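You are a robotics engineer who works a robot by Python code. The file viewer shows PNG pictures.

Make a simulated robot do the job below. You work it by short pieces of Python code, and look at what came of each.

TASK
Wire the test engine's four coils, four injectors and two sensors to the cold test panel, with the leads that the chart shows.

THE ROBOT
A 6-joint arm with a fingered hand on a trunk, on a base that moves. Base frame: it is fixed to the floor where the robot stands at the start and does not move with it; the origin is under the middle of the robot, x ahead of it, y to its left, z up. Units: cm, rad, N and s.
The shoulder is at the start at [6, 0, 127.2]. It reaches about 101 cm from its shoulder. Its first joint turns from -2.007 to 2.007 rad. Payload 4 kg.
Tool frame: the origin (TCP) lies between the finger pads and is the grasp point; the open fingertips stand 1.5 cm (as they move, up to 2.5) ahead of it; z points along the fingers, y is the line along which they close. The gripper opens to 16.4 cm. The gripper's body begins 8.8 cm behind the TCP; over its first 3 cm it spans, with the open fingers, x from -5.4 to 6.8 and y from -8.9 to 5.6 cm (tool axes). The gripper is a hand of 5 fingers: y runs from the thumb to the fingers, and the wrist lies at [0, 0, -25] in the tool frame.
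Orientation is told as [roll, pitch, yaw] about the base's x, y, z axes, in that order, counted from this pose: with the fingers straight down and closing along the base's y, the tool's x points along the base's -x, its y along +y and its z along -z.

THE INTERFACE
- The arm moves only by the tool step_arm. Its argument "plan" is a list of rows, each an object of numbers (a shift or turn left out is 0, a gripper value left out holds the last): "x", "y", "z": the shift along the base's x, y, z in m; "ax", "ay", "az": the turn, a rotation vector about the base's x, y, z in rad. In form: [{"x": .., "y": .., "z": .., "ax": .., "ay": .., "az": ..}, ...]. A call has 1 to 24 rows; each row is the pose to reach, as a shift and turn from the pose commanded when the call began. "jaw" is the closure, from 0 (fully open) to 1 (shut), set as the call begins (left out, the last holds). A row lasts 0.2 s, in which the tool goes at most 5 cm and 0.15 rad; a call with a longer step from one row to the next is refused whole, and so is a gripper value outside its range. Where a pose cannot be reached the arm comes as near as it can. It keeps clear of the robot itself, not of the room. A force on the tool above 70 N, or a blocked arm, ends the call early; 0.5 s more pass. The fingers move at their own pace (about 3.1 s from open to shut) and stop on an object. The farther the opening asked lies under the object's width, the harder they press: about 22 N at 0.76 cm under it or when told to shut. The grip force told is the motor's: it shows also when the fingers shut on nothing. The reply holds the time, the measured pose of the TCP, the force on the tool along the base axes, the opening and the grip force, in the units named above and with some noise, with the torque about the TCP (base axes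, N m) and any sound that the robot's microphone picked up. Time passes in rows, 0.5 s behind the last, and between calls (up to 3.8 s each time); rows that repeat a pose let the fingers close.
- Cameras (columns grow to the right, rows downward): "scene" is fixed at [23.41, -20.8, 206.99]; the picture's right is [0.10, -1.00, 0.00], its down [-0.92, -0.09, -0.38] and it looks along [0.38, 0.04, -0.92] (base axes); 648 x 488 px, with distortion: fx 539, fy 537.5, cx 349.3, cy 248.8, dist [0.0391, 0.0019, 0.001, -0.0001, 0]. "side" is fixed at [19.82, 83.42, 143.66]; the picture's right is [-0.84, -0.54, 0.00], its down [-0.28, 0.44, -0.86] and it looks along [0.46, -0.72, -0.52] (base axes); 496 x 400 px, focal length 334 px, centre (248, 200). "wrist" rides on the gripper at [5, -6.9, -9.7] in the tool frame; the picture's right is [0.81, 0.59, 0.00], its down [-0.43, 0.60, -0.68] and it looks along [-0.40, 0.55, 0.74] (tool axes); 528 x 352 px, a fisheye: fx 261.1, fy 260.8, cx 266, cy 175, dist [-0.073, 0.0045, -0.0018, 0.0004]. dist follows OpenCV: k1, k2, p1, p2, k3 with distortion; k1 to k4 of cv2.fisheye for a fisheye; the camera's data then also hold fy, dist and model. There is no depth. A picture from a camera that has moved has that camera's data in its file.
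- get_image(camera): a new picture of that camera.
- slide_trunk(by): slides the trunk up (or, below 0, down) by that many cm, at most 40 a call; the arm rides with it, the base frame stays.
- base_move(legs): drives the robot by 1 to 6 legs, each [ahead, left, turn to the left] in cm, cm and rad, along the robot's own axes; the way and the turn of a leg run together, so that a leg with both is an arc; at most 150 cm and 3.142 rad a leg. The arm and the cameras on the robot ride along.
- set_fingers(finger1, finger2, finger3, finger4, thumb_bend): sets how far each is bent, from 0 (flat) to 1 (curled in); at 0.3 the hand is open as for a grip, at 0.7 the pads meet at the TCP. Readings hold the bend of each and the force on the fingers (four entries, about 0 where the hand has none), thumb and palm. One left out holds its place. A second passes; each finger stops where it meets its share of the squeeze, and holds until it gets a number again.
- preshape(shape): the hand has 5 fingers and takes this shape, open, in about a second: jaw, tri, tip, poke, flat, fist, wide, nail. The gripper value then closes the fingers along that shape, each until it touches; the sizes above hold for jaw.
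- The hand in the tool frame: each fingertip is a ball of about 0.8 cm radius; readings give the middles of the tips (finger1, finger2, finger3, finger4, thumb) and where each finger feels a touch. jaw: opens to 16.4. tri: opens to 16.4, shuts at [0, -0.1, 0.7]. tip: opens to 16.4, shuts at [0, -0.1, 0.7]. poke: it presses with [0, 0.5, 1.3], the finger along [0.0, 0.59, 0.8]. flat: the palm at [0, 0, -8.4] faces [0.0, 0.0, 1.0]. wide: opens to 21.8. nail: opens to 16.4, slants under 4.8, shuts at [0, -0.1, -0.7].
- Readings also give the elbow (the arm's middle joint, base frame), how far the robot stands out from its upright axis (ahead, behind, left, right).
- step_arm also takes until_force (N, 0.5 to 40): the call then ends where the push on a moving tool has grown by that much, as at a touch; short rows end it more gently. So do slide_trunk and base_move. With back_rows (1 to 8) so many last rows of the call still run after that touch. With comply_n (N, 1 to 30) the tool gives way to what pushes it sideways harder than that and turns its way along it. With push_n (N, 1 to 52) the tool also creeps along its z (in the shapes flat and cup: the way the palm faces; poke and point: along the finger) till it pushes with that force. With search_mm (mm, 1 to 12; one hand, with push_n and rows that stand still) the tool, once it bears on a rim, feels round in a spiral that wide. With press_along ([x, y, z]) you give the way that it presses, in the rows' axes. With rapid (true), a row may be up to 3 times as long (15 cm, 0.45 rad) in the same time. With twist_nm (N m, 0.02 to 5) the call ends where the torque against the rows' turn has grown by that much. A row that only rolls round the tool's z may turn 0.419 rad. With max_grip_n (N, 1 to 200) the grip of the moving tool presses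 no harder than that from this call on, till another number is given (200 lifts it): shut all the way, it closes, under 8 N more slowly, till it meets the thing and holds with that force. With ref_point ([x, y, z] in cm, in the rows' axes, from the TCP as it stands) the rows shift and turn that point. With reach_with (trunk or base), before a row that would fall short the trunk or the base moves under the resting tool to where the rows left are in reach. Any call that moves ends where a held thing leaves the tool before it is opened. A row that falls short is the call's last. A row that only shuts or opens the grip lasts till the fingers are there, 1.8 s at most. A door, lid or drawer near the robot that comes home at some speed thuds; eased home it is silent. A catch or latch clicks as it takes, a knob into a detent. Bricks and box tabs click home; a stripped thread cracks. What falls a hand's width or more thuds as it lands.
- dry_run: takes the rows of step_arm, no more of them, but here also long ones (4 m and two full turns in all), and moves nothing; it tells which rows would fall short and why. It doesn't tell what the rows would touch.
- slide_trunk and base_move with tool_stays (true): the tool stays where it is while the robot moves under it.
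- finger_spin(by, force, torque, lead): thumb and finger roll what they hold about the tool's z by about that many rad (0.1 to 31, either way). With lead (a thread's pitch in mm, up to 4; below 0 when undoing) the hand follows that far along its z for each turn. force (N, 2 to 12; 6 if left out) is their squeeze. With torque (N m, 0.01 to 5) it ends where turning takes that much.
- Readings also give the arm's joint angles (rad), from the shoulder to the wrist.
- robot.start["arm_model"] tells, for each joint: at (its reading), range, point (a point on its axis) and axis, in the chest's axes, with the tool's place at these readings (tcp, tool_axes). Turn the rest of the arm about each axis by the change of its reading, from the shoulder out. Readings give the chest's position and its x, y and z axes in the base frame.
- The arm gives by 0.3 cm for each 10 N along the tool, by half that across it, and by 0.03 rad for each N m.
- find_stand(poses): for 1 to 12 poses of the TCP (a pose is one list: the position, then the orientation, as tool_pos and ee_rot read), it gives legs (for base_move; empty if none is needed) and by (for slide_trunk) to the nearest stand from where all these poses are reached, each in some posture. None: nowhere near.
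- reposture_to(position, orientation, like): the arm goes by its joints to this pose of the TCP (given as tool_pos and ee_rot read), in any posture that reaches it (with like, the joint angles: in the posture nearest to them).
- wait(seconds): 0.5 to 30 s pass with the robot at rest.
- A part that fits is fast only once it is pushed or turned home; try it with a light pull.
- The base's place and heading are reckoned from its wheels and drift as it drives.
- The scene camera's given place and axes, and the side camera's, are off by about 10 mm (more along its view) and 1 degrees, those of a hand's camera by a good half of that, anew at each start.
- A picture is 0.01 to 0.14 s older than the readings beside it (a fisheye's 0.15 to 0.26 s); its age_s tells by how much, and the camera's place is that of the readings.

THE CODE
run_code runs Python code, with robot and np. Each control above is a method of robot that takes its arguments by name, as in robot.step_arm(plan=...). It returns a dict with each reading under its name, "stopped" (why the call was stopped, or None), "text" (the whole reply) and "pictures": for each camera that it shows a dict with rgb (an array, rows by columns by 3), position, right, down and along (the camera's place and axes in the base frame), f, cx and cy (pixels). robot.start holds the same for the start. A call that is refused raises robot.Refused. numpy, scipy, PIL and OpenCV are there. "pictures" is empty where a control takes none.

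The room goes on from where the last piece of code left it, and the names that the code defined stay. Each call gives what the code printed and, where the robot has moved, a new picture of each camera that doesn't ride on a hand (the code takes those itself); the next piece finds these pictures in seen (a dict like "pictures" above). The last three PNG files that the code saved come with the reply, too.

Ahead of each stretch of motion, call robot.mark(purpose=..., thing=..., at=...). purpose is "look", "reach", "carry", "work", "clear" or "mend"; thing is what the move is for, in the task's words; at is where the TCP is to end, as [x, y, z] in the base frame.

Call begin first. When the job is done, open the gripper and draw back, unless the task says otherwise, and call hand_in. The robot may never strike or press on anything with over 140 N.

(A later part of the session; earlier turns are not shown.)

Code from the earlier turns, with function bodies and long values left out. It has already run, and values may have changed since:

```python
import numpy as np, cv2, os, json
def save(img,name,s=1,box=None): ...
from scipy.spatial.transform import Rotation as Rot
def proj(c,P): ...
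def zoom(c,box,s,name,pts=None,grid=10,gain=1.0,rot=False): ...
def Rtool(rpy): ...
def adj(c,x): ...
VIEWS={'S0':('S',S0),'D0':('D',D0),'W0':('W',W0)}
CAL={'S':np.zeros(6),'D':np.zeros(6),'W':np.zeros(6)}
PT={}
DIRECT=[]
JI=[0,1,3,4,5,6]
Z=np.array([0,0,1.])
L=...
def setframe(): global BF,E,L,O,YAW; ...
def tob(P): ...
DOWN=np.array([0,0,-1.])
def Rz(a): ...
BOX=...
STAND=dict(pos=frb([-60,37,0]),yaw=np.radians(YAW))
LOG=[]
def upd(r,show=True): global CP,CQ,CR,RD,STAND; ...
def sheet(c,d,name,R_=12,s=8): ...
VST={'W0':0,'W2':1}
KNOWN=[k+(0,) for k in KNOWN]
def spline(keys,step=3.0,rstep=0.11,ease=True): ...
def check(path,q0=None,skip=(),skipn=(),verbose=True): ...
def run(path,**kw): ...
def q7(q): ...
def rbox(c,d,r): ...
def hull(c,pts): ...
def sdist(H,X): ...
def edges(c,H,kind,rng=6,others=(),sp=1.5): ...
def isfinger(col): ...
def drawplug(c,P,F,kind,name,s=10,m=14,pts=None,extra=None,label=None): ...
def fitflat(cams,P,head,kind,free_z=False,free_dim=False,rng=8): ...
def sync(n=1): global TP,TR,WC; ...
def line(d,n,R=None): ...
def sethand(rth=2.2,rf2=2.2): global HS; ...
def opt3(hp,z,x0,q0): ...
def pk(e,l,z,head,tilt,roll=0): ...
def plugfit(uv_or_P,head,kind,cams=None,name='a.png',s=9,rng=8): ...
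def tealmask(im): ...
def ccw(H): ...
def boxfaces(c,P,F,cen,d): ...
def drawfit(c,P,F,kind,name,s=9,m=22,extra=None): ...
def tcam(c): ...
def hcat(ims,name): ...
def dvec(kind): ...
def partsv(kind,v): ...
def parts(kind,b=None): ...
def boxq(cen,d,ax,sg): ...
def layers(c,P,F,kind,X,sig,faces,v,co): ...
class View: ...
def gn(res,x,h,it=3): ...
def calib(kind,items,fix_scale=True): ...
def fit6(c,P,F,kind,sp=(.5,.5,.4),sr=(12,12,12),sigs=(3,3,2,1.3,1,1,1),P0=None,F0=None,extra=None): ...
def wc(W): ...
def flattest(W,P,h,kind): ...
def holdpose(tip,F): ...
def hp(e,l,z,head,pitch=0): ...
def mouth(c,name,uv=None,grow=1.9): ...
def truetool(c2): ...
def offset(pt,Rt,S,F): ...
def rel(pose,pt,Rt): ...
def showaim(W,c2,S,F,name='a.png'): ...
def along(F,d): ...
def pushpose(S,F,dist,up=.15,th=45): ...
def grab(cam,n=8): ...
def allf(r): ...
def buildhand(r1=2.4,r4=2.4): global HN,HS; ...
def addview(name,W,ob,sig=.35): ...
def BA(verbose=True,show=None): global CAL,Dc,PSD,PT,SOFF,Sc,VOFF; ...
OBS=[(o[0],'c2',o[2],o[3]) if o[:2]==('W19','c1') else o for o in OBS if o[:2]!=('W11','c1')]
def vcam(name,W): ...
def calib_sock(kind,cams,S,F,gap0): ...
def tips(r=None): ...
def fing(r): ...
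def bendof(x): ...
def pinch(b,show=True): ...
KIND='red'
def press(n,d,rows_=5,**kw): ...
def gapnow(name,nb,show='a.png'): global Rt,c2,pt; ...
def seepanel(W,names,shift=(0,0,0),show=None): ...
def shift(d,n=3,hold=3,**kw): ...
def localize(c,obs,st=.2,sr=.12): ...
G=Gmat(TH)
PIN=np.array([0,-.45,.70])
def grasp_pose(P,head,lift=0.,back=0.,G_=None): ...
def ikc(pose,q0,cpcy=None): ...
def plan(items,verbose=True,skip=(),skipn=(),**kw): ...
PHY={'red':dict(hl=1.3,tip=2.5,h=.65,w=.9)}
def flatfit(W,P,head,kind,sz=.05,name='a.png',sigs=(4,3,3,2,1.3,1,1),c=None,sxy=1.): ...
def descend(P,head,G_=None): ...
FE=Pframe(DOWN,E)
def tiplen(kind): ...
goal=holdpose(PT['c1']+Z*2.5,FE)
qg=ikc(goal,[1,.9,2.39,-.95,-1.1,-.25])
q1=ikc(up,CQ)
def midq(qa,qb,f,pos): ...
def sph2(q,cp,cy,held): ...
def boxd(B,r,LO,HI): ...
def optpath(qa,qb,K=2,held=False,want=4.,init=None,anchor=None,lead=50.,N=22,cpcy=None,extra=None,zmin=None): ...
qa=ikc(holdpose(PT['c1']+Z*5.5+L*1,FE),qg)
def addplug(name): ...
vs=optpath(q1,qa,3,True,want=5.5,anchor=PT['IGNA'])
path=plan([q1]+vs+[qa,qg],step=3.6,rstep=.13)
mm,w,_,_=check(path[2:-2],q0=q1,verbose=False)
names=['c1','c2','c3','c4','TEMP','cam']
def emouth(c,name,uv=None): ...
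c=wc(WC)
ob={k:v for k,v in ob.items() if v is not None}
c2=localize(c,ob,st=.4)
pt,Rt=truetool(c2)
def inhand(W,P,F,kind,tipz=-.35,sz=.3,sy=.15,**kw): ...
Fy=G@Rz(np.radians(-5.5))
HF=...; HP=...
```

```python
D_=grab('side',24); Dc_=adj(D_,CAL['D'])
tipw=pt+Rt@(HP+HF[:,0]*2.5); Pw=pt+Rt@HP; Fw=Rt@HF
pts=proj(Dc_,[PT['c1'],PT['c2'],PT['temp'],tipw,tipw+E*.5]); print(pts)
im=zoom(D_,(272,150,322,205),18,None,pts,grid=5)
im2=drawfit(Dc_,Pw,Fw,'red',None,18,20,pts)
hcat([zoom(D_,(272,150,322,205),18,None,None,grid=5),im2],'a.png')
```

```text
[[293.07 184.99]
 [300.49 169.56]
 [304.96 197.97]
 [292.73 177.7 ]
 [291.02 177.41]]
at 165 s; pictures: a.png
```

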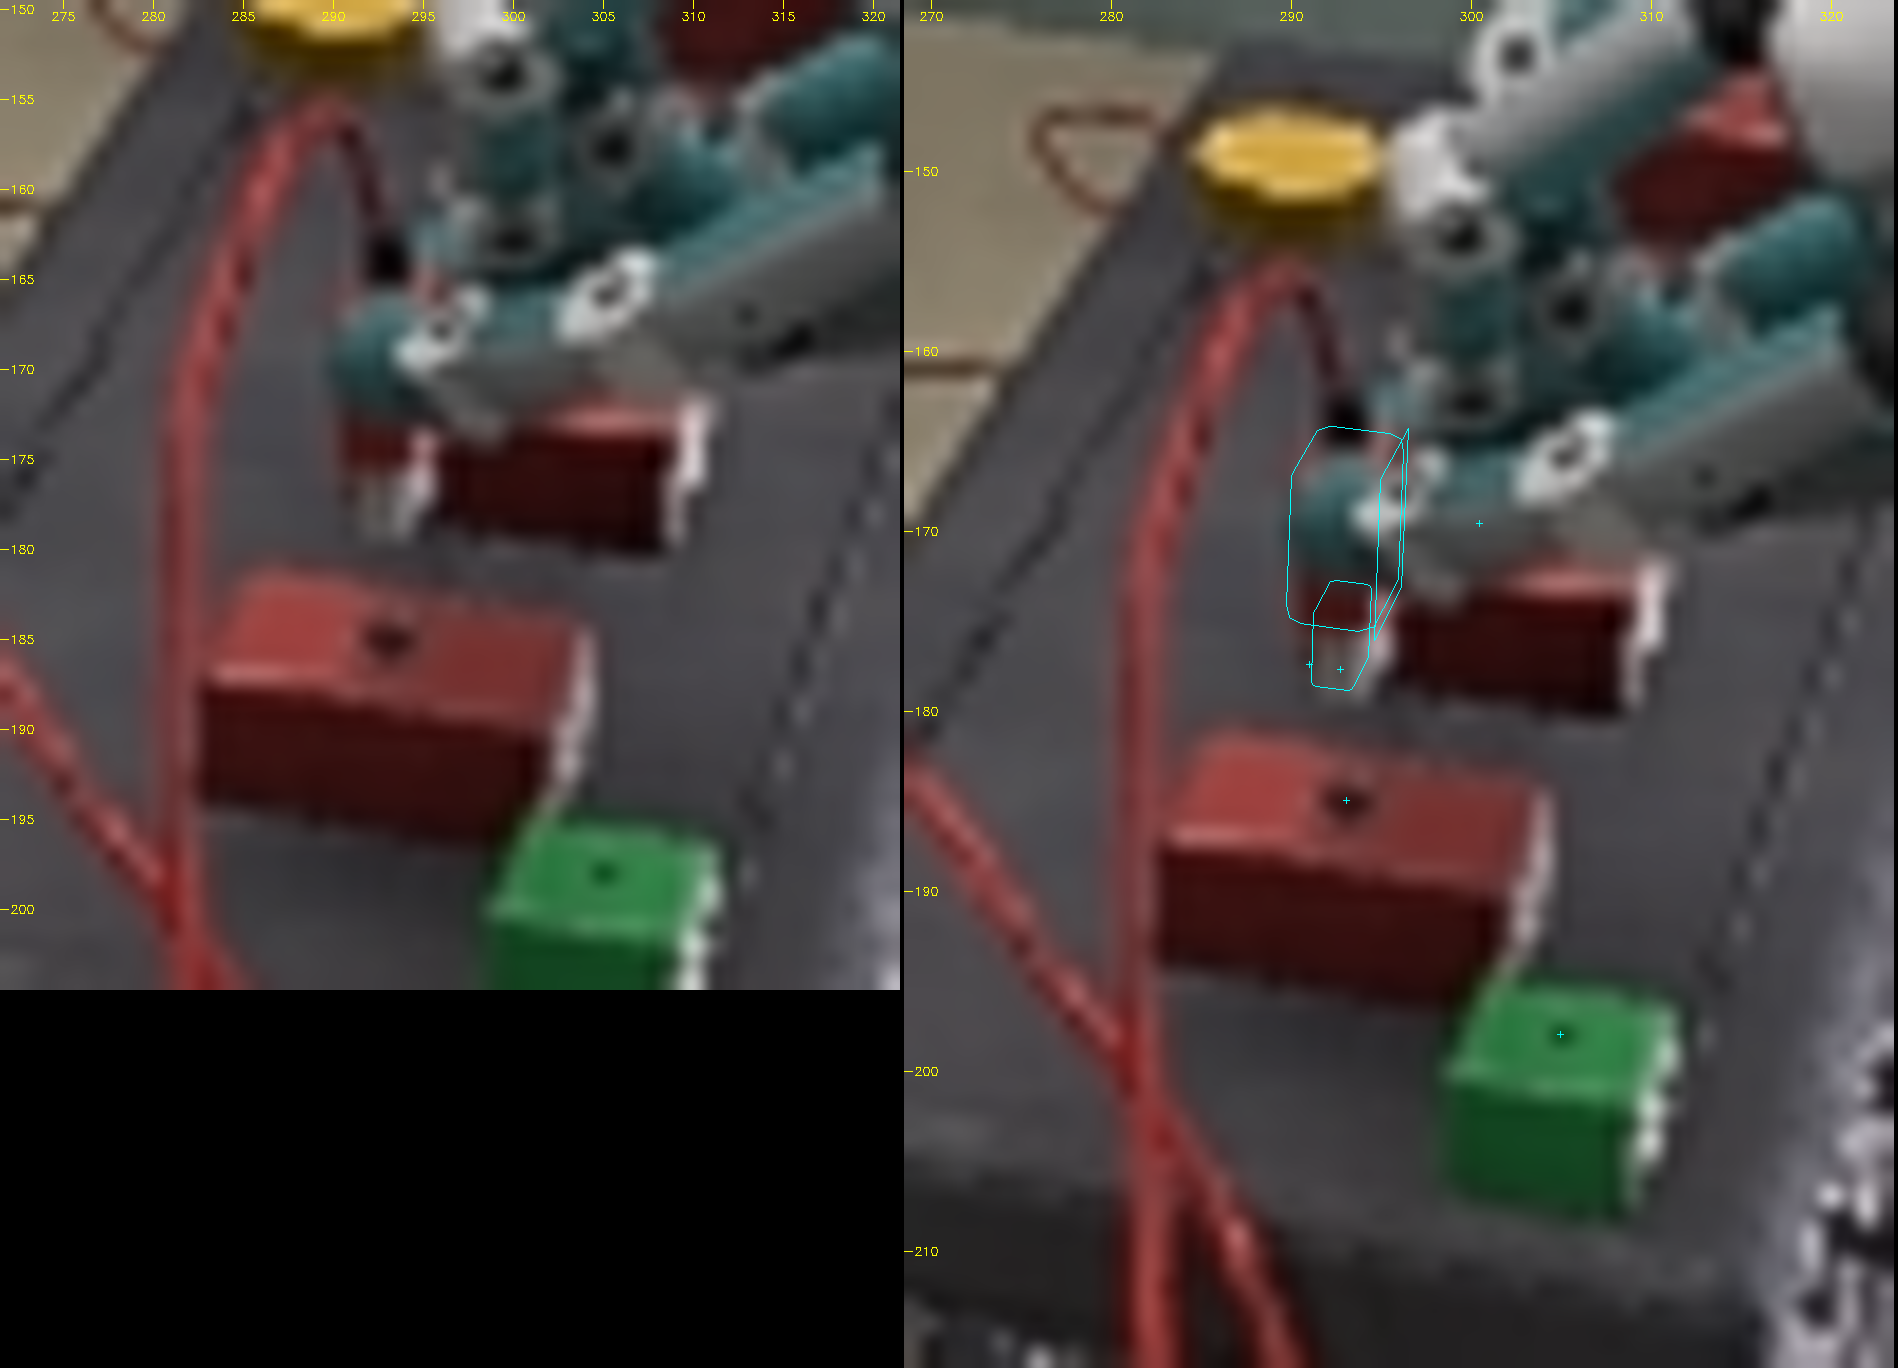

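```python
HP,HF=inhand(WC,HP,Fy,'red',sr=(3,2,6)); o,a=offset(pt,Rt,PT['c1'],FE)
def feed(S,F,pre=.5,depth=1.0,force=3.,dstep=.16,off=(0,0,0)):
    """from the present true pose: line up on the way to `pre` cm before the mouth, then feed slowly"""
    S=S+F@np.array(off,float); g0=rel(holdpose(S-F[:,0]*pre,F),pt,Rt); n=int(round((pre+depth)/dstep))
    path=spline([(TP,TR),g0],.7,.035)+[(g0[0]+F[:,0]*(pre+depth)*(i+1)/n,g0[1]) for i in range(n)]
    r=run(path,until_force=force); fing(r); sync(4); return r
def seeeng(W,names,st=.4):
    c=wc(W); ob={k:emouth(c,k) for k in names}; ob={k:v for k,v in ob.items() if v is not None}
    return localize(c,ob,st=st),ob
robot.mark(purpose='work',thing='red lead plug into coil 1',at=holdpose(PT['c1']-Z*.6,FE)[0].round(1).tolist())
r=feed(PT['c1'],FE)
c2,ob=seeeng(WC,['c2','c3'],st=.15); pt,Rt=truetool(c2); offset(pt,Rt,PT['c1'],FE)
showaim(WC,c2,PT['c1'],FE)
```

```text
in hand: shift [ 0.7  -0.04  0.58] roll,pitch,yaw [-2.7 -2.  -6.5] sd [0.02, 0.02, 0.06, 0.84, 0.7, 0.34] cost 23 co [-0.61, 0.29] tips [[-0.96, 1.45, -0.4], [-0.6, -1.52, -0.66]]
tip from socket (along,side,down) [-2.32 -0.06  0.26] angles [-0.9  1.  -1.2]
t=167.3 tcp [ 53.92   4.64 100.61] F [0.2, -1.2, 0.9] q [ 1.09  0.93  2.39 -1.03 -1.01 -0.04] stop: stopped in row 9: the force on the tool changed by as much as was asked; the commanded pose now lies on the row's line, as far along as the tool got ['touch: [[1.04, -0.24, 0.66], -, -, [-0.98, -0.28, 0.71], -]', "joints allow a turn about the tool's z of: [2.967, -2.967]", "stopped in row 9: the force on the tool changed by as much as was asked; the commanded pose now lies on the row's line, as far along as the tool got"]
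   err [-0.14 -0.14  0.95] [ 0.33 -0.25  0.45] bench [-24.27  15.12 100.57]
   bend 0.66 0.66 f1 [ 1.43 -0.14  0.61] f4 [-1.41 -0.15  0.69] forces [5.3, 0.1, 0.1, 5.4, 0.1, 0.0] F bench [-0.1 -1.2  0.9]
view shift (bench) [ 0.24  0.05 -0.05] rot [-0.06 -0.08 -0.02] sd [0.08 0.05 0.12] res {'c2': [-0.1, 0.1], 'c3': [0.3, -0.3]}
tip from socket (along,side,down) [-0.01  0.05 -0.03] angles [-0.4 -0.2  0.2]
at 167 s; pictures: scene, side, a.png
```

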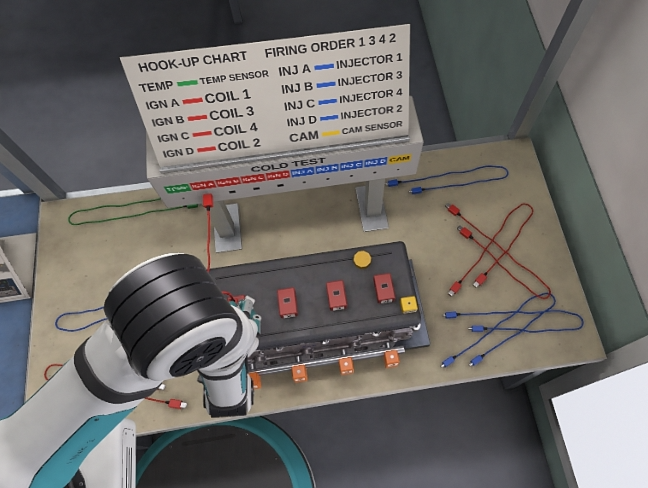

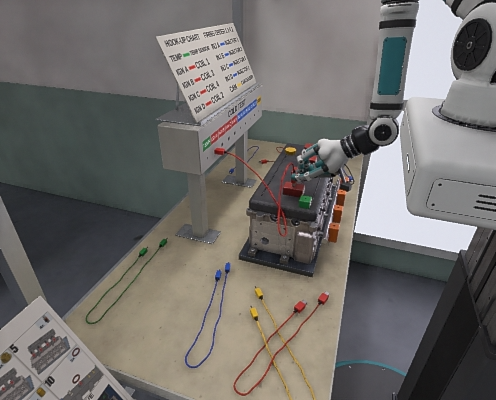

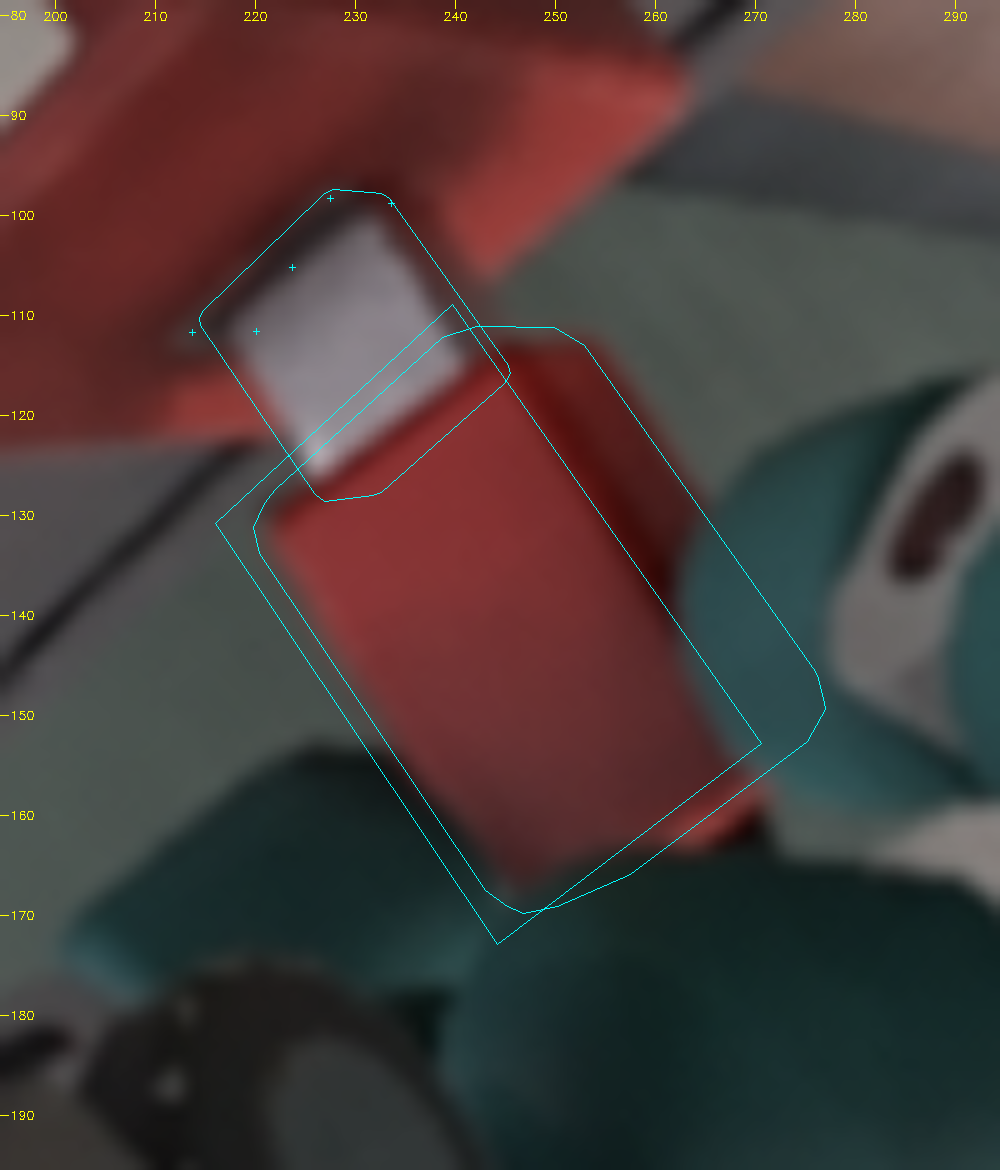

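```python
sync(8); Wm=WC
D_=grab('side',16)
hcat([zoom(WC,(200,85,255,135),18,None,None,gain=1.8),zoom(D_,(275,160,315,205),20,None,None,grid=5)],'a.png')
HP2,HF2=inhand(WC,HP-HF[:,0]*.15,HF,'red',sr=(3,2,6)); 
tp=pt+Rt@(HP2+HF2[:,0]*2.5); print((tp-PT['c1'])@FE)
print(proj(c2,PT['c1']+np.array([[0,0,0],L*.75+E*.4,L*.75-E*.4,-L*.75-E*.4,-L*.75+E*.4])))
```

```text
in hand: shift [ 0.53 -0.01  0.61] roll,pitch,yaw [-4.6 -5.  -6. ] sd [0.02, 0.03, 0.06, 0.91, 0.79, 0.46] cost 23 co [-0.32, 0.09] tips [[-1.02, 1.38, -0.31], [-0.68, -1.44, -0.5]]
[-0.18  0.08  0.14]
[[223.72 105.22]
 [236.2   97.04]
 [229.05  96.34]
 [211.28 113.63]
 [218.88 113.43]]
at 167 s; pictures: a.png
```

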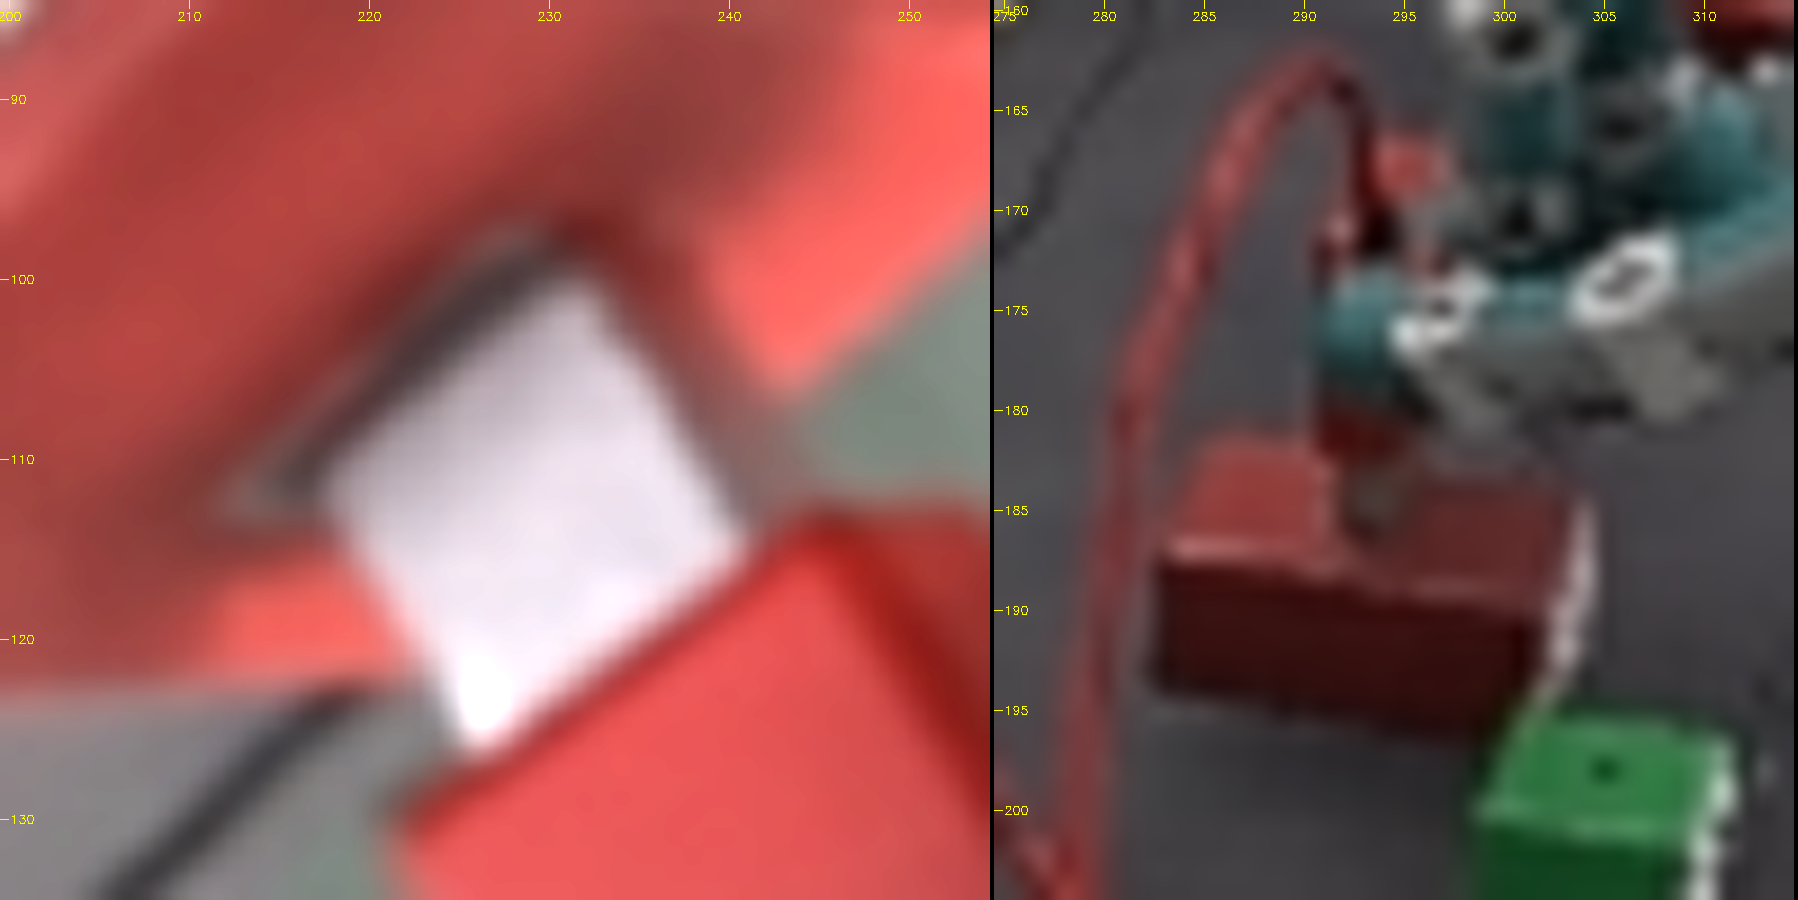

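```python
def refeed(F,ds,dn,back=.15,depth=1.1,force=3.,dstep=.14):
    d=F@[0,ds,dn]; a=F[:,0]; n=int(round((back+depth)/dstep))
    pts=[-a*back+d*.5,-a*back+d]+[d-a*back+a*(back+depth)*(i+1)/n for i in range(n)]
    T0=TP.copy(); r=upd(robot.step_arm(plan=[dict(x=float(v[0]/100),y=float(v[1]/100),z=float(v[2]/100)) for v in pts],until_force=force)); fing(r); sync(4); print('   moved',((TP-T0)@F).round(2)); return r
r=refeed(FE,-.12,-.08)
c2,ob=seeeng(WC,['c2','c3'],st=.15); pt,Rt=truetool(c2); offset(pt,Rt,PT['c1'],FE)
hcat([zoom(Wm,(200,85,280,175),9,None,None,gain=1.6),zoom(WC,(200,85,280,175),9,None,None,gain=1.6)],'a.png')
```

```text
t=169.0 tcp [ 53.69   4.39 100.59] F [0.3, -0.5, 1.7] q [ 1.1   0.93  2.39 -1.04 -1.01 -0.04] stop: stopped in row 6: the force on the tool changed by as much as was asked; the commanded pose now lies on the row's line, as far along as the tool got ['touch: [[0.9, -0.21, 0.76], -, -, [-0.94, -0.34, 0.69], -]', "joints allow a turn about the tool's z of: [2.967, -2.967]", "stopped in row 6: the force on the tool changed by as much as was asked; the commanded pose now lies on the row's line, as far along as the tool got"]
   bend 0.66 0.66 f1 [ 1.43 -0.14  0.61] f4 [-1.41 -0.15  0.69] forces [5.4, 0.0, 0.0, 5.3, 0.0, 0.1] F bench [ 0.2 -0.6  1.7]
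   moved [ 0.07  0.06 -0.12]
view shift (bench) [0.19 0.03 0.05] rot [-0.03 -0.06 -0.02] sd [0.08 0.05 0.12] res {'c2': [0.0, 0.1], 'c3': [0.1, -0.2]}
tip from socket (along,side,down) [-0.03  0.09 -0.21] angles [-0.4 -0.2  0.3]
at 169 s; pictures: scene, side, a.png
```

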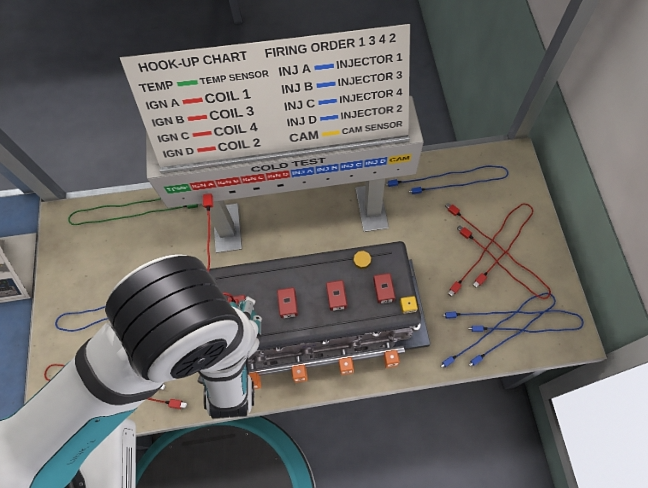

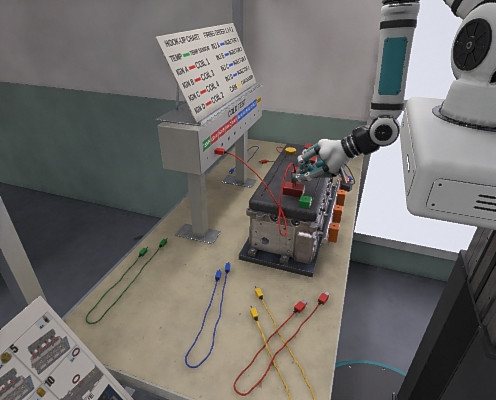

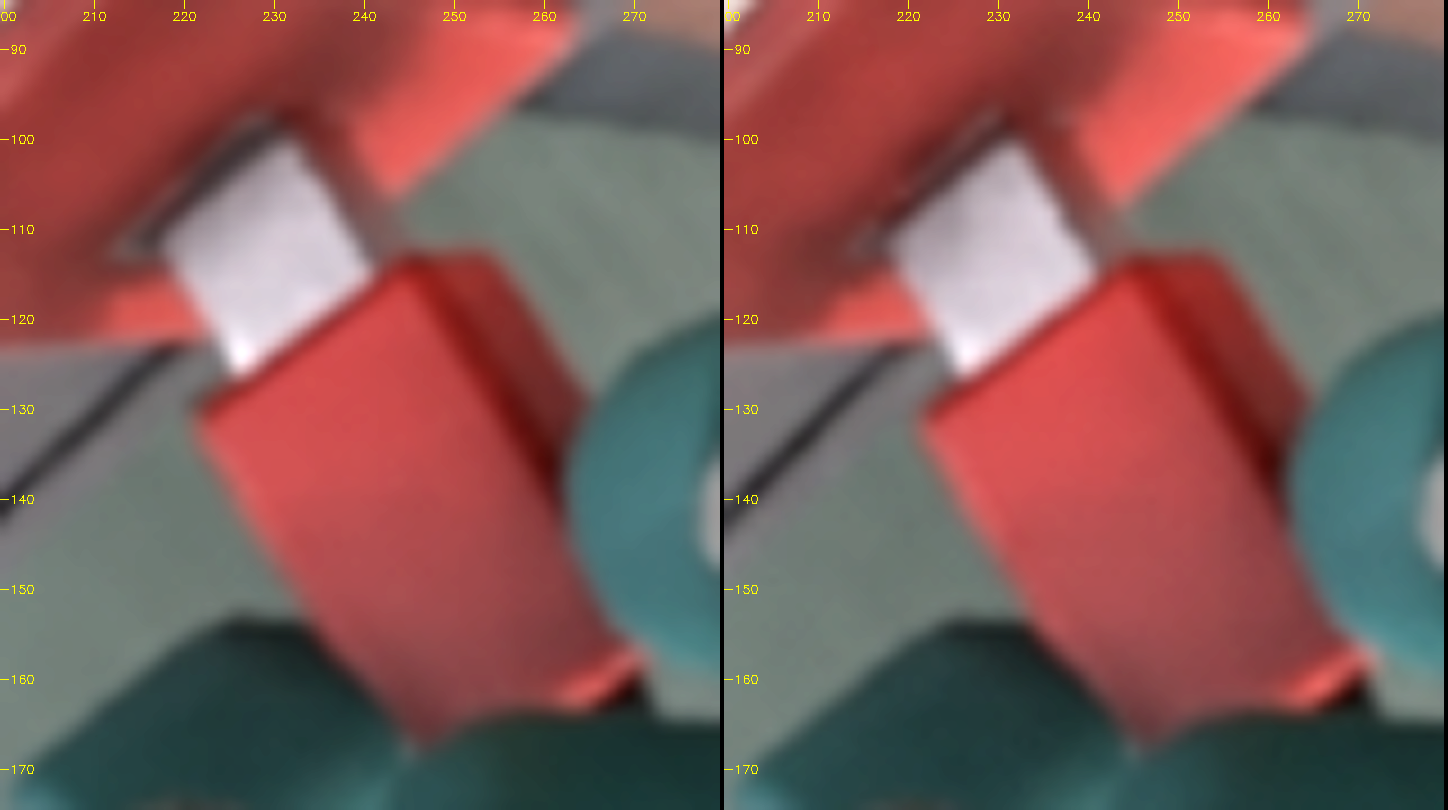

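```python
def slide(F,ds,dn,n=5,hold=3,push=2.5):
    d=F@[0,ds,dn]; pts=[d*(i+1)/n for i in range(n)]+[d]*hold; T0=TP.copy()
    r=upd(robot.step_arm(plan=[dict(x=float(v[0]/100),y=float(v[1]/100),z=float(v[2]/100)) for v in pts],push_n=float(push),press_along=[float(v) for v in F[:,0]])); fing(r); sync(4); print('   moved',((TP-T0)@F).round(2)); return r
Wm=WC; r=slide(FE,-.3,0)
c2,ob=seeeng(WC,['c2','c3'],st=.15); pt,Rt=truetool(c2); offset(pt,Rt,PT['c1'],FE)
hcat([zoom(Wm,(200,85,280,175),9,None,None,gain=1.6),zoom(WC,(200,85,280,175),9,None,None,gain=1.6)],'a.png')
```

```text
t=171.0 tcp [ 53.79   4.27 100.49] F [0.09, -0.14, 0.03] q [ 1.1   0.94  2.38 -1.04 -1.01 -0.04] stop: None ['touch: [[1.06, -0.24, 0.8], -, -, [-0.85, -0.27, 0.66], -]', "joints allow a turn about the tool's z of: [2.967, -2.967]"]
   bend 0.67 0.67 f1 [ 1.45 -0.32  0.7 ] f4 [-1.45 -0.29  0.74] forces [3.8, 0.0, 0.1, 3.7, 0.0, 0.0] F bench [ 0.1 -0.2  0. ]
   moved [ 0.22 -0.42 -0.06]
view shift (bench) [ 0.26  0.05 -0.01] rot [-0.06 -0.09 -0.03] sd [0.07 0.05 0.12] res {'c2': [-0.1, 0.1], 'c3': [0.2, -0.3]}
tip from socket (along,side,down) [ 0.24 -0.31 -0.19] angles [-0.4 -0.2  0.2]
at 172 s; pictures: scene, side, a.png
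```

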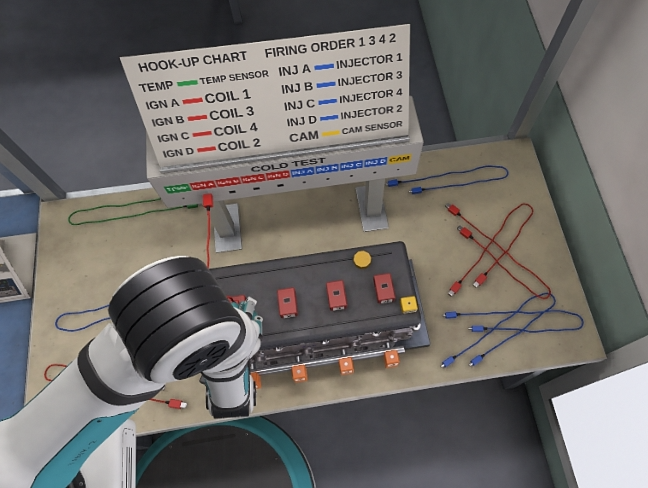

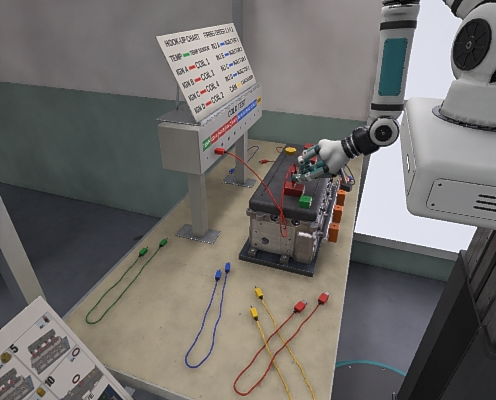

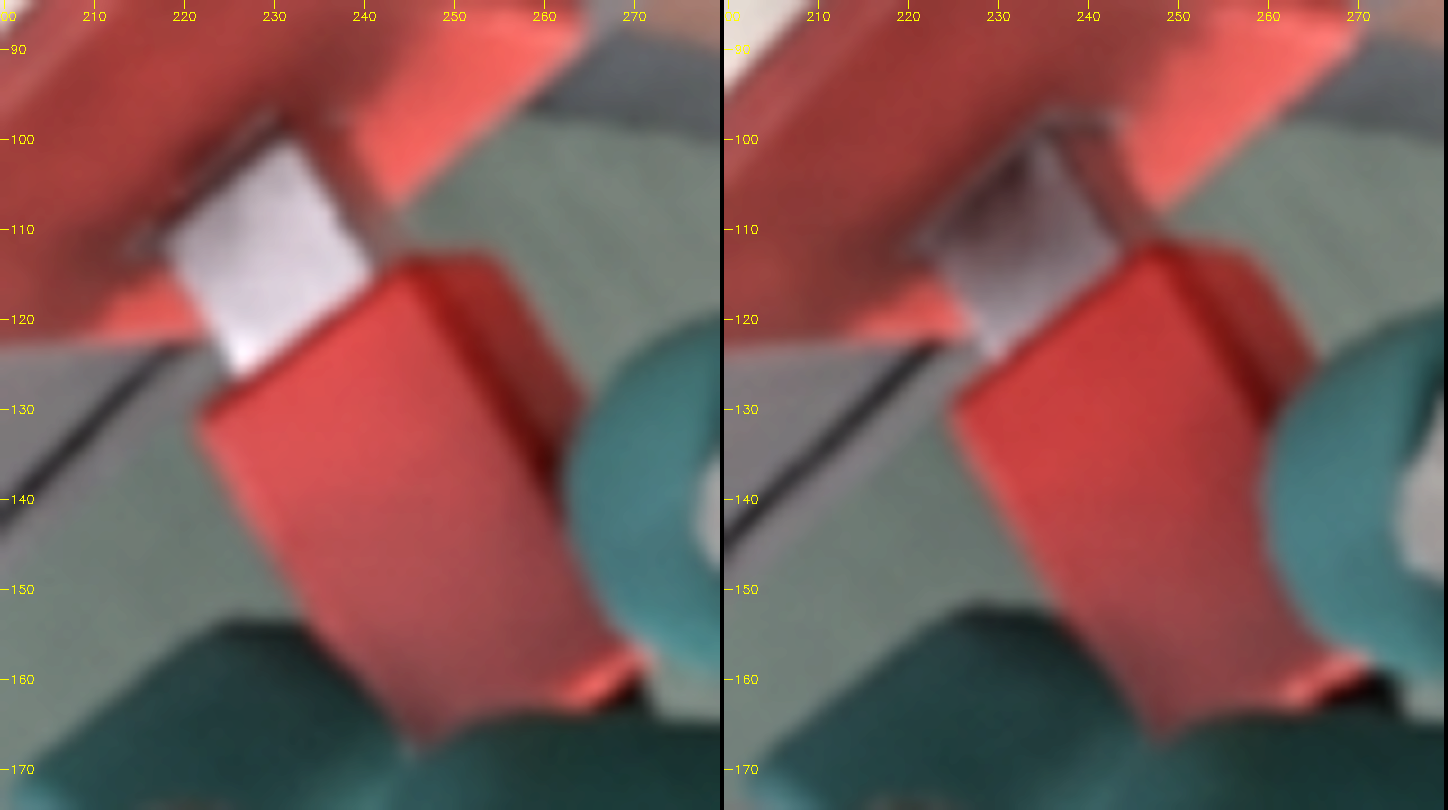

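```python
def insock(W,c,S,F,d0,P0=None,F0=None,sr=(4,6,6),name='a.png',sd_=.5):
    """pose of the plug whose tip sits in the socket S, about d0 deep"""
    a=F[:,0]; tl=tiplen(KIND); W2=dict(c); yy,xx=np.mgrid[:352,:528]; X=np.c_[xx.ravel(),yy.ravel()]
    F0=F if F0 is None else F0; P0=S+F0[:,0]*(d0-tl) if P0 is None else P0; fr=P0+F0[:,0]*PHY[KIND]['hl']; g=max(.05,-(fr-S)@a)
    Hb=hull(c,partsv(KIND,dvec(KIND))[0]@F0.T+P0); Hm=hull(c,rbox([.45,0,0],[1.3,1.5,1.1],.1)@F.T+S)
    W2['mask']=((sdist(Hm,X)<1)&(sdist(Hb,X)>3)).reshape(xx.shape)
    def ex(P,Fp):
        t=((S-P)@a)/(Fp[:,0]@a); return ((P+Fp[:,0]*t-S)@F)[1:]/.06
    P,Fp,inf=fit6(W2,P0,F0,KIND,sp=(sd_,.4,.4),sr=sr,extra=ex,sigs=(3,2,1.3,1,1))
    dep=(P+Fp[:,0]*tl-S)@a; ang=np.degrees(Rot.from_matrix(F.T@Fp).as_rotvec()); t=(tips()@Rt.T+pt-S)@F
    print('depth %.2f'%dep,'centre',((P-S)@F).round(2),'angles',ang.round(1),'cost',inf['cost'],'tips from socket',t.round(2).tolist())
    if name: drawfit(c,P,Fp,KIND,name,8,24)
    return P,Fp,dep
Pq,Fq,dep=insock(WC,c2,PT['c1'],FE,.2)
```

```text
depth 0.08 centre [-2.41 -0.22 -0.04] angles [-1.9 -1.7  4.6] cost 19 tips from socket [[-3.25, 1.08, -0.61], [-2.91, -1.8, -0.68]]
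at 172 s; pictures: a.png
```

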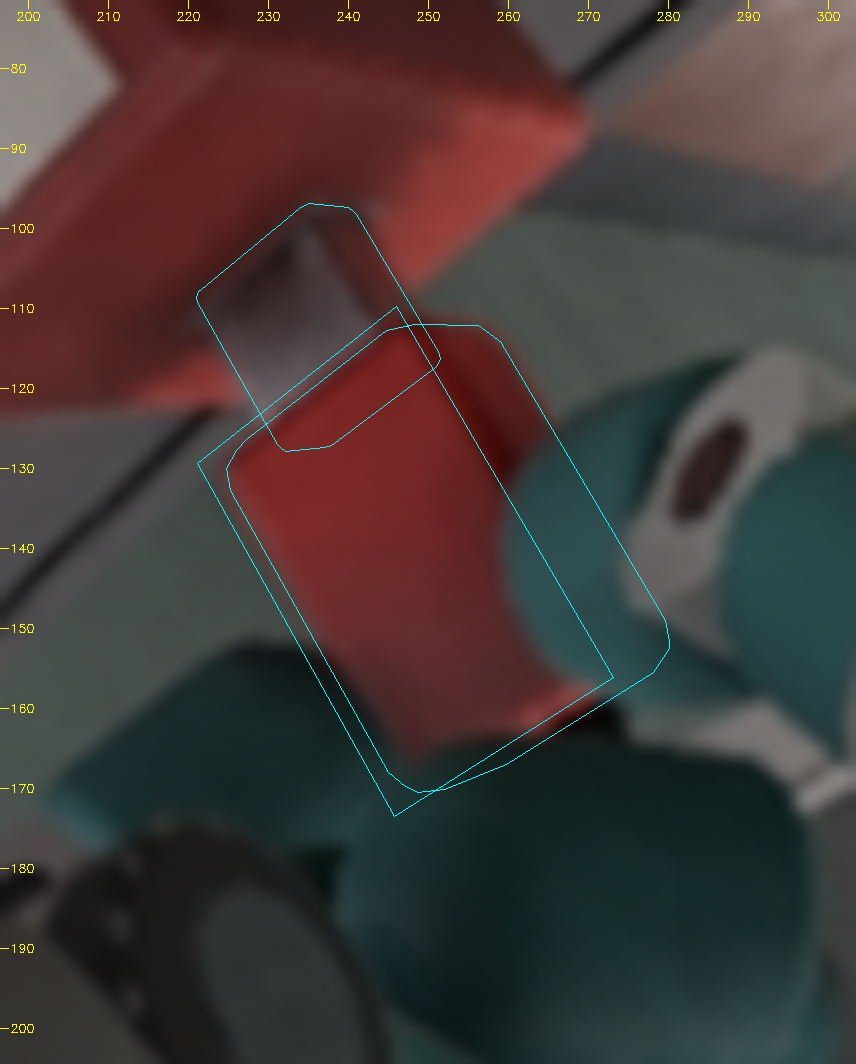

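```python
def feedon(F,ds,dn,depth=1.0,force=4.,dstep=.14,nl=3):
    d=F@[0,ds,dn]; a=F[:,0]; n=int(round(depth/dstep)); pts=[d*min(1,(i+1)/nl)+a*depth*(i+1)/n for i in range(n)]
    T0=TP.copy(); r=upd(robot.step_arm(plan=[dict(x=float(v[0]/100),y=float(v[1]/100),z=float(v[2]/100)) for v in pts],until_force=force)); fing(r); sync(4); print('   moved',((TP-T0)@F).round(2)); return r
def upd(r,show=True):
    global RD,CP,CR,CQ,STAND
    RD=r; CP=np.array(r['tool_pos']); CR=Rtool(r['ee_rot']); CQ=np.array(r['joint angles'])[JI]; LOG.append({k:v for k,v in r.items() if k!='pictures'})
    if show:
        ex=[l for l in r['text'].split('\n') if not l.startswith(('clock','tool_pos','ee_rot','wrist_force','mean force','ft_torque','grip_','shape','bend','finger forces','fingertips','joint angles','elbow','trunk travel','robot x','stands out','chest','joints allow','stopped in'))]
        print('t=%.1f'%r['clock'],'q',CQ,'stop:',(r['stopped'] or '')[:75],ex if ex else '')
    return r
r=feedon(FE,.25,0.05,1.0,4.)
c2,ob=seeeng(WC,['c2','c3'],st=.15); pt,Rt=truetool(c2); Pq,Fq,dep=insock(WC,c2,PT['c1'],FE,.5)
```

```text
t=176.9 q [ 1.1   0.95  2.38 -1.03 -1.02 -0.05] stop: stopped in row 5: the force on the tool changed by as much as was asked; th ['touch: [[1.17, -0.42, 0.68], -, -, [-0.7, -0.2, 0.6], -]']
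   bend 0.67 0.68 f1 [ 1.45 -0.32  0.7 ] f4 [-1.34 -0.07  0.66] forces [4.4, 0.1, 0.0, 4.7, 0.1, 0.0] F bench [-0.4  0.3  2.2]
   moved [0.2 0.4 0.1]
view shift (bench) [ 0.12 -0.   -0.15] rot [-0.07 -0.04 -0.03] sd [0.07 0.05 0.12] res {'c2': [-0.1, 0.1], 'c3': [0.2, -0.3]}
depth 0.29 centre [-2.21  0.03 -0.  ] angles [-3.5 -0.7  0.3] cost 22 tips from socket [[-2.89, 1.43, -0.66], [-2.79, -1.37, -0.66]]
at 177 s; pictures: scene, side, a.png
```

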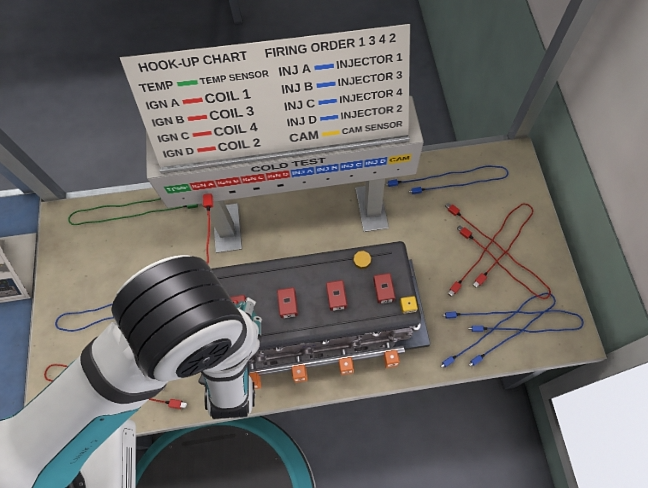

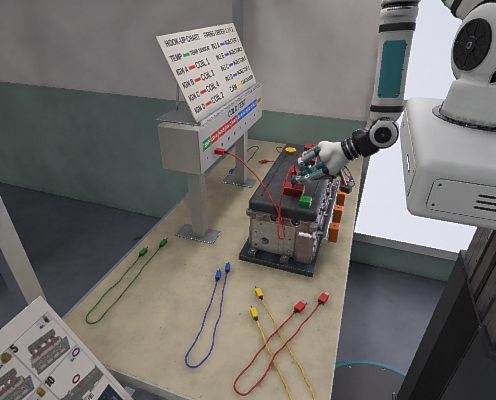

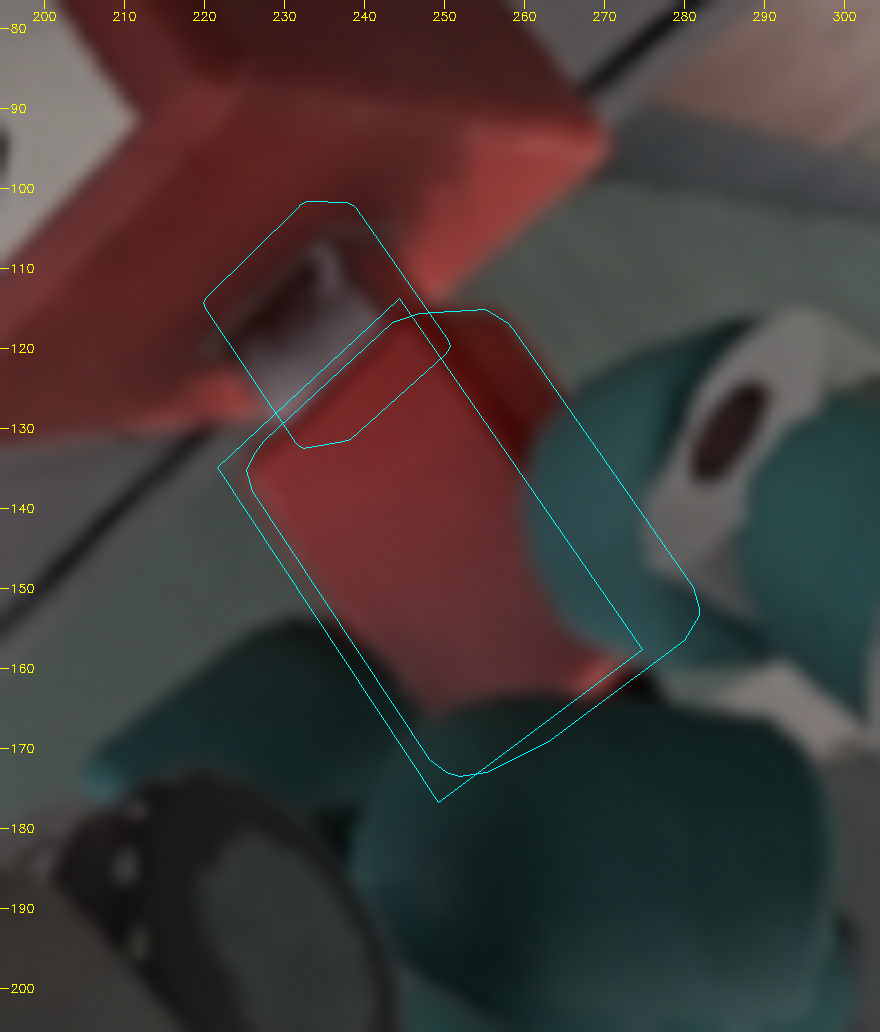

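```python
Wk=WC; obk=dict(ob)
r=shift(DOWN*.5,3,2)
c2,ob=seeeng(WC,['c2','c3'],st=.15); pt,Rt=truetool(c2); Pq,Fq,dep=insock(WC,c2,PT['c1'],FE,.4)
print(KNOWN); print(DIRECT); print({k:(v[0],VST.get(k)) for k,v in VIEWS.items()})
```

```text
t=178.0 q [ 1.1   0.96  2.37 -1.03 -1.02 -0.06] stop:  ['touch: [[1.1, -0.22, 0.7], -, -, [-0.78, -0.19, 0.58], -]']
   bend 0.67 0.68 f1 [ 1.45 -0.32  0.7 ] f4 [-1.34 -0.07  0.66] forces [3.9, 0.1, 0.0, 3.8, 0.1, 0.1] F bench [-0.6  0.1  1.7]
   bench [-24.37  15.06  99.64]
view shift (bench) [ 0.17  0.01 -0.04] rot [-0.06 -0.06 -0.03] sd [0.07 0.05 0.12] res {'c2': [-0.1, 0.1], 'c3': [0.2, -0.3]}
depth 0.28 centre [-2.21 -0.04 -0.01] angles [-3.6 -0.9  2.7] cost 24 tips from socket [[-2.56, 1.34, -0.63], [-2.46, -1.46, -0.62]]
[('D0', array([ 34.09, -32.37, 113.88]), array([410.14, 106.05]), 0.8, 0), ('D0', array([ 37.27, -22.26, 113.89]), array([391.77, 112.23]), 0.8, 0), ('D0', array([ 47.78, -22.26, 113.87]), array([355.68, 106.59]), 0.8, 0), ('D0', array([ 42.57, -38.57, 113.87]), array([386.32,  97.68]), 0.8, 0), ('S0', array([ 34.09, -32.37, 113.88]), array([418.61, 417.83]), 1.0, 0), ('S0', array([ 47.78, -22.26, 113.87]), array([363.06, 327.28]), 1.0, 0), ('S0', array([ 42.57, -38.57, 113.87]), array([457.5 , 367.06]), 1.0, 0), ('W0', array([ 34.09, -32.37, 113.88]), array([379.5 ,  27.83]), 2.0, 0), ('W0', array([ 42.57, -38.57, 113.87]), array([136.17,  33.83]), 2.0, 0), ('W0', array([ 47.78, -22.26, 113.87]), array([262.17, 250.17]), 2.0, 0), ('D0', array([ 56.56,   1.96, 124.77]), array([301.42,  82.17]), 0.6, 1), ('S0', array([63.8 , 28.77, 84.13]), array([154.25, 277.5 ]), 0.6, 1), ('S0', array([59.84, 29.18, 83.7 ]), array([149.12, 295.12]), 0.6, 1), ('S0', array([60.26, 34.28, 86.62]), array([123.25, 287.62]), 0.6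, 1)]
[('ebl', array([ 0.  ,  0.  , 74.35]), array([1000.  , 1000.  ,    0.08]), 1)]
{'S0': ('S', None), 'D0': ('D', None), 'W0': ('W', 0), 'W2': ('W', 1), 'W3': ('W', 1), 'W4': ('W', 1), 'W7': ('W', 1), 'W19': ('W', 1), 'W11': ('W', 1), 'W15': ('W', 1), 'W18': ('W', 1)}
at 178 s; pictures: scene, side, a.png
```

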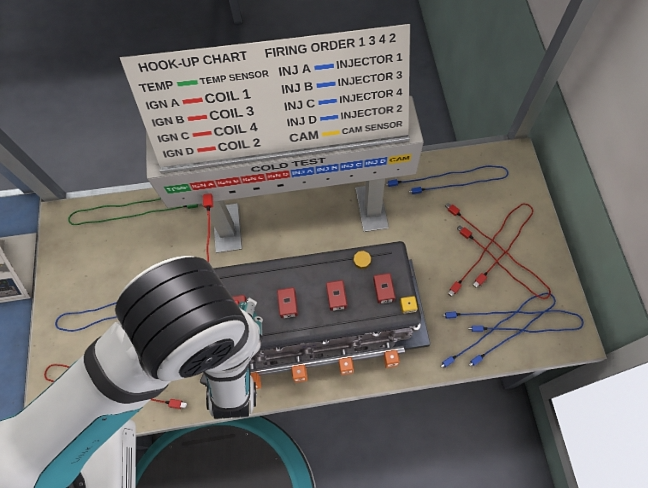

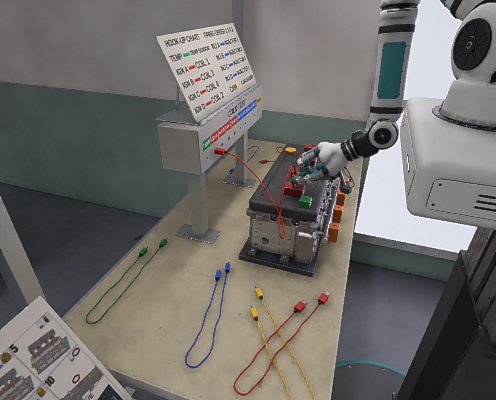

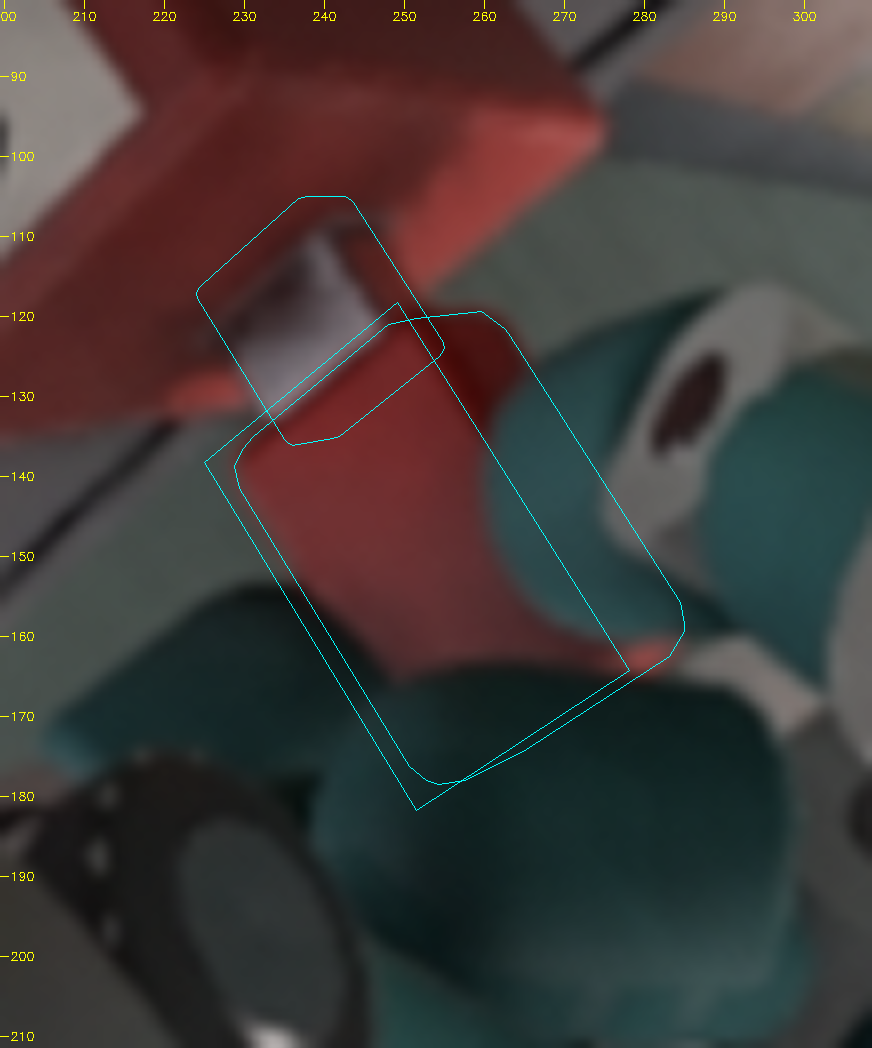

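```python
r=upd(robot.set_fingers(finger1=.85)); fing(r); print(r['grip_force'])
r=upd(robot.set_fingers(finger4=.85)); fing(r); print(r['grip_force'])
```

```text
t=178.9 q [ 1.1   0.96  2.37 -1.03 -1.02 -0.06] stop:  ['touch: [[1.02, -0.31, 0.86], -, -, [-0.86, -0.26, 0.6], -]']
   bend 0.68 0.68 f1 [ 1.28 -0.2   0.63] f4 [-1.34 -0.07  0.66] forces [5.3, 0.1, 0.0, 5.5, 0.0, 0.0] F bench [-0.4 -0.1  1.7]
5.0
t=179.8 q [ 1.1   0.96  2.37 -1.03 -1.02 -0.06] stop:  ['touch: [[1.13, -0.22, 0.72], -, -, [-0.76, -0.13, 0.56], -]']
   bend 0.67 0.69 f1 [ 1.44 -0.2   0.65] f4 [-1.26 -0.12  0.52] forces [7.2, 0.0, 0.1, 7.0, 0.1, 0.0] F bench [-0.6  0.2  0.9]
7.4
at 180 s; pictures: scene, side
```

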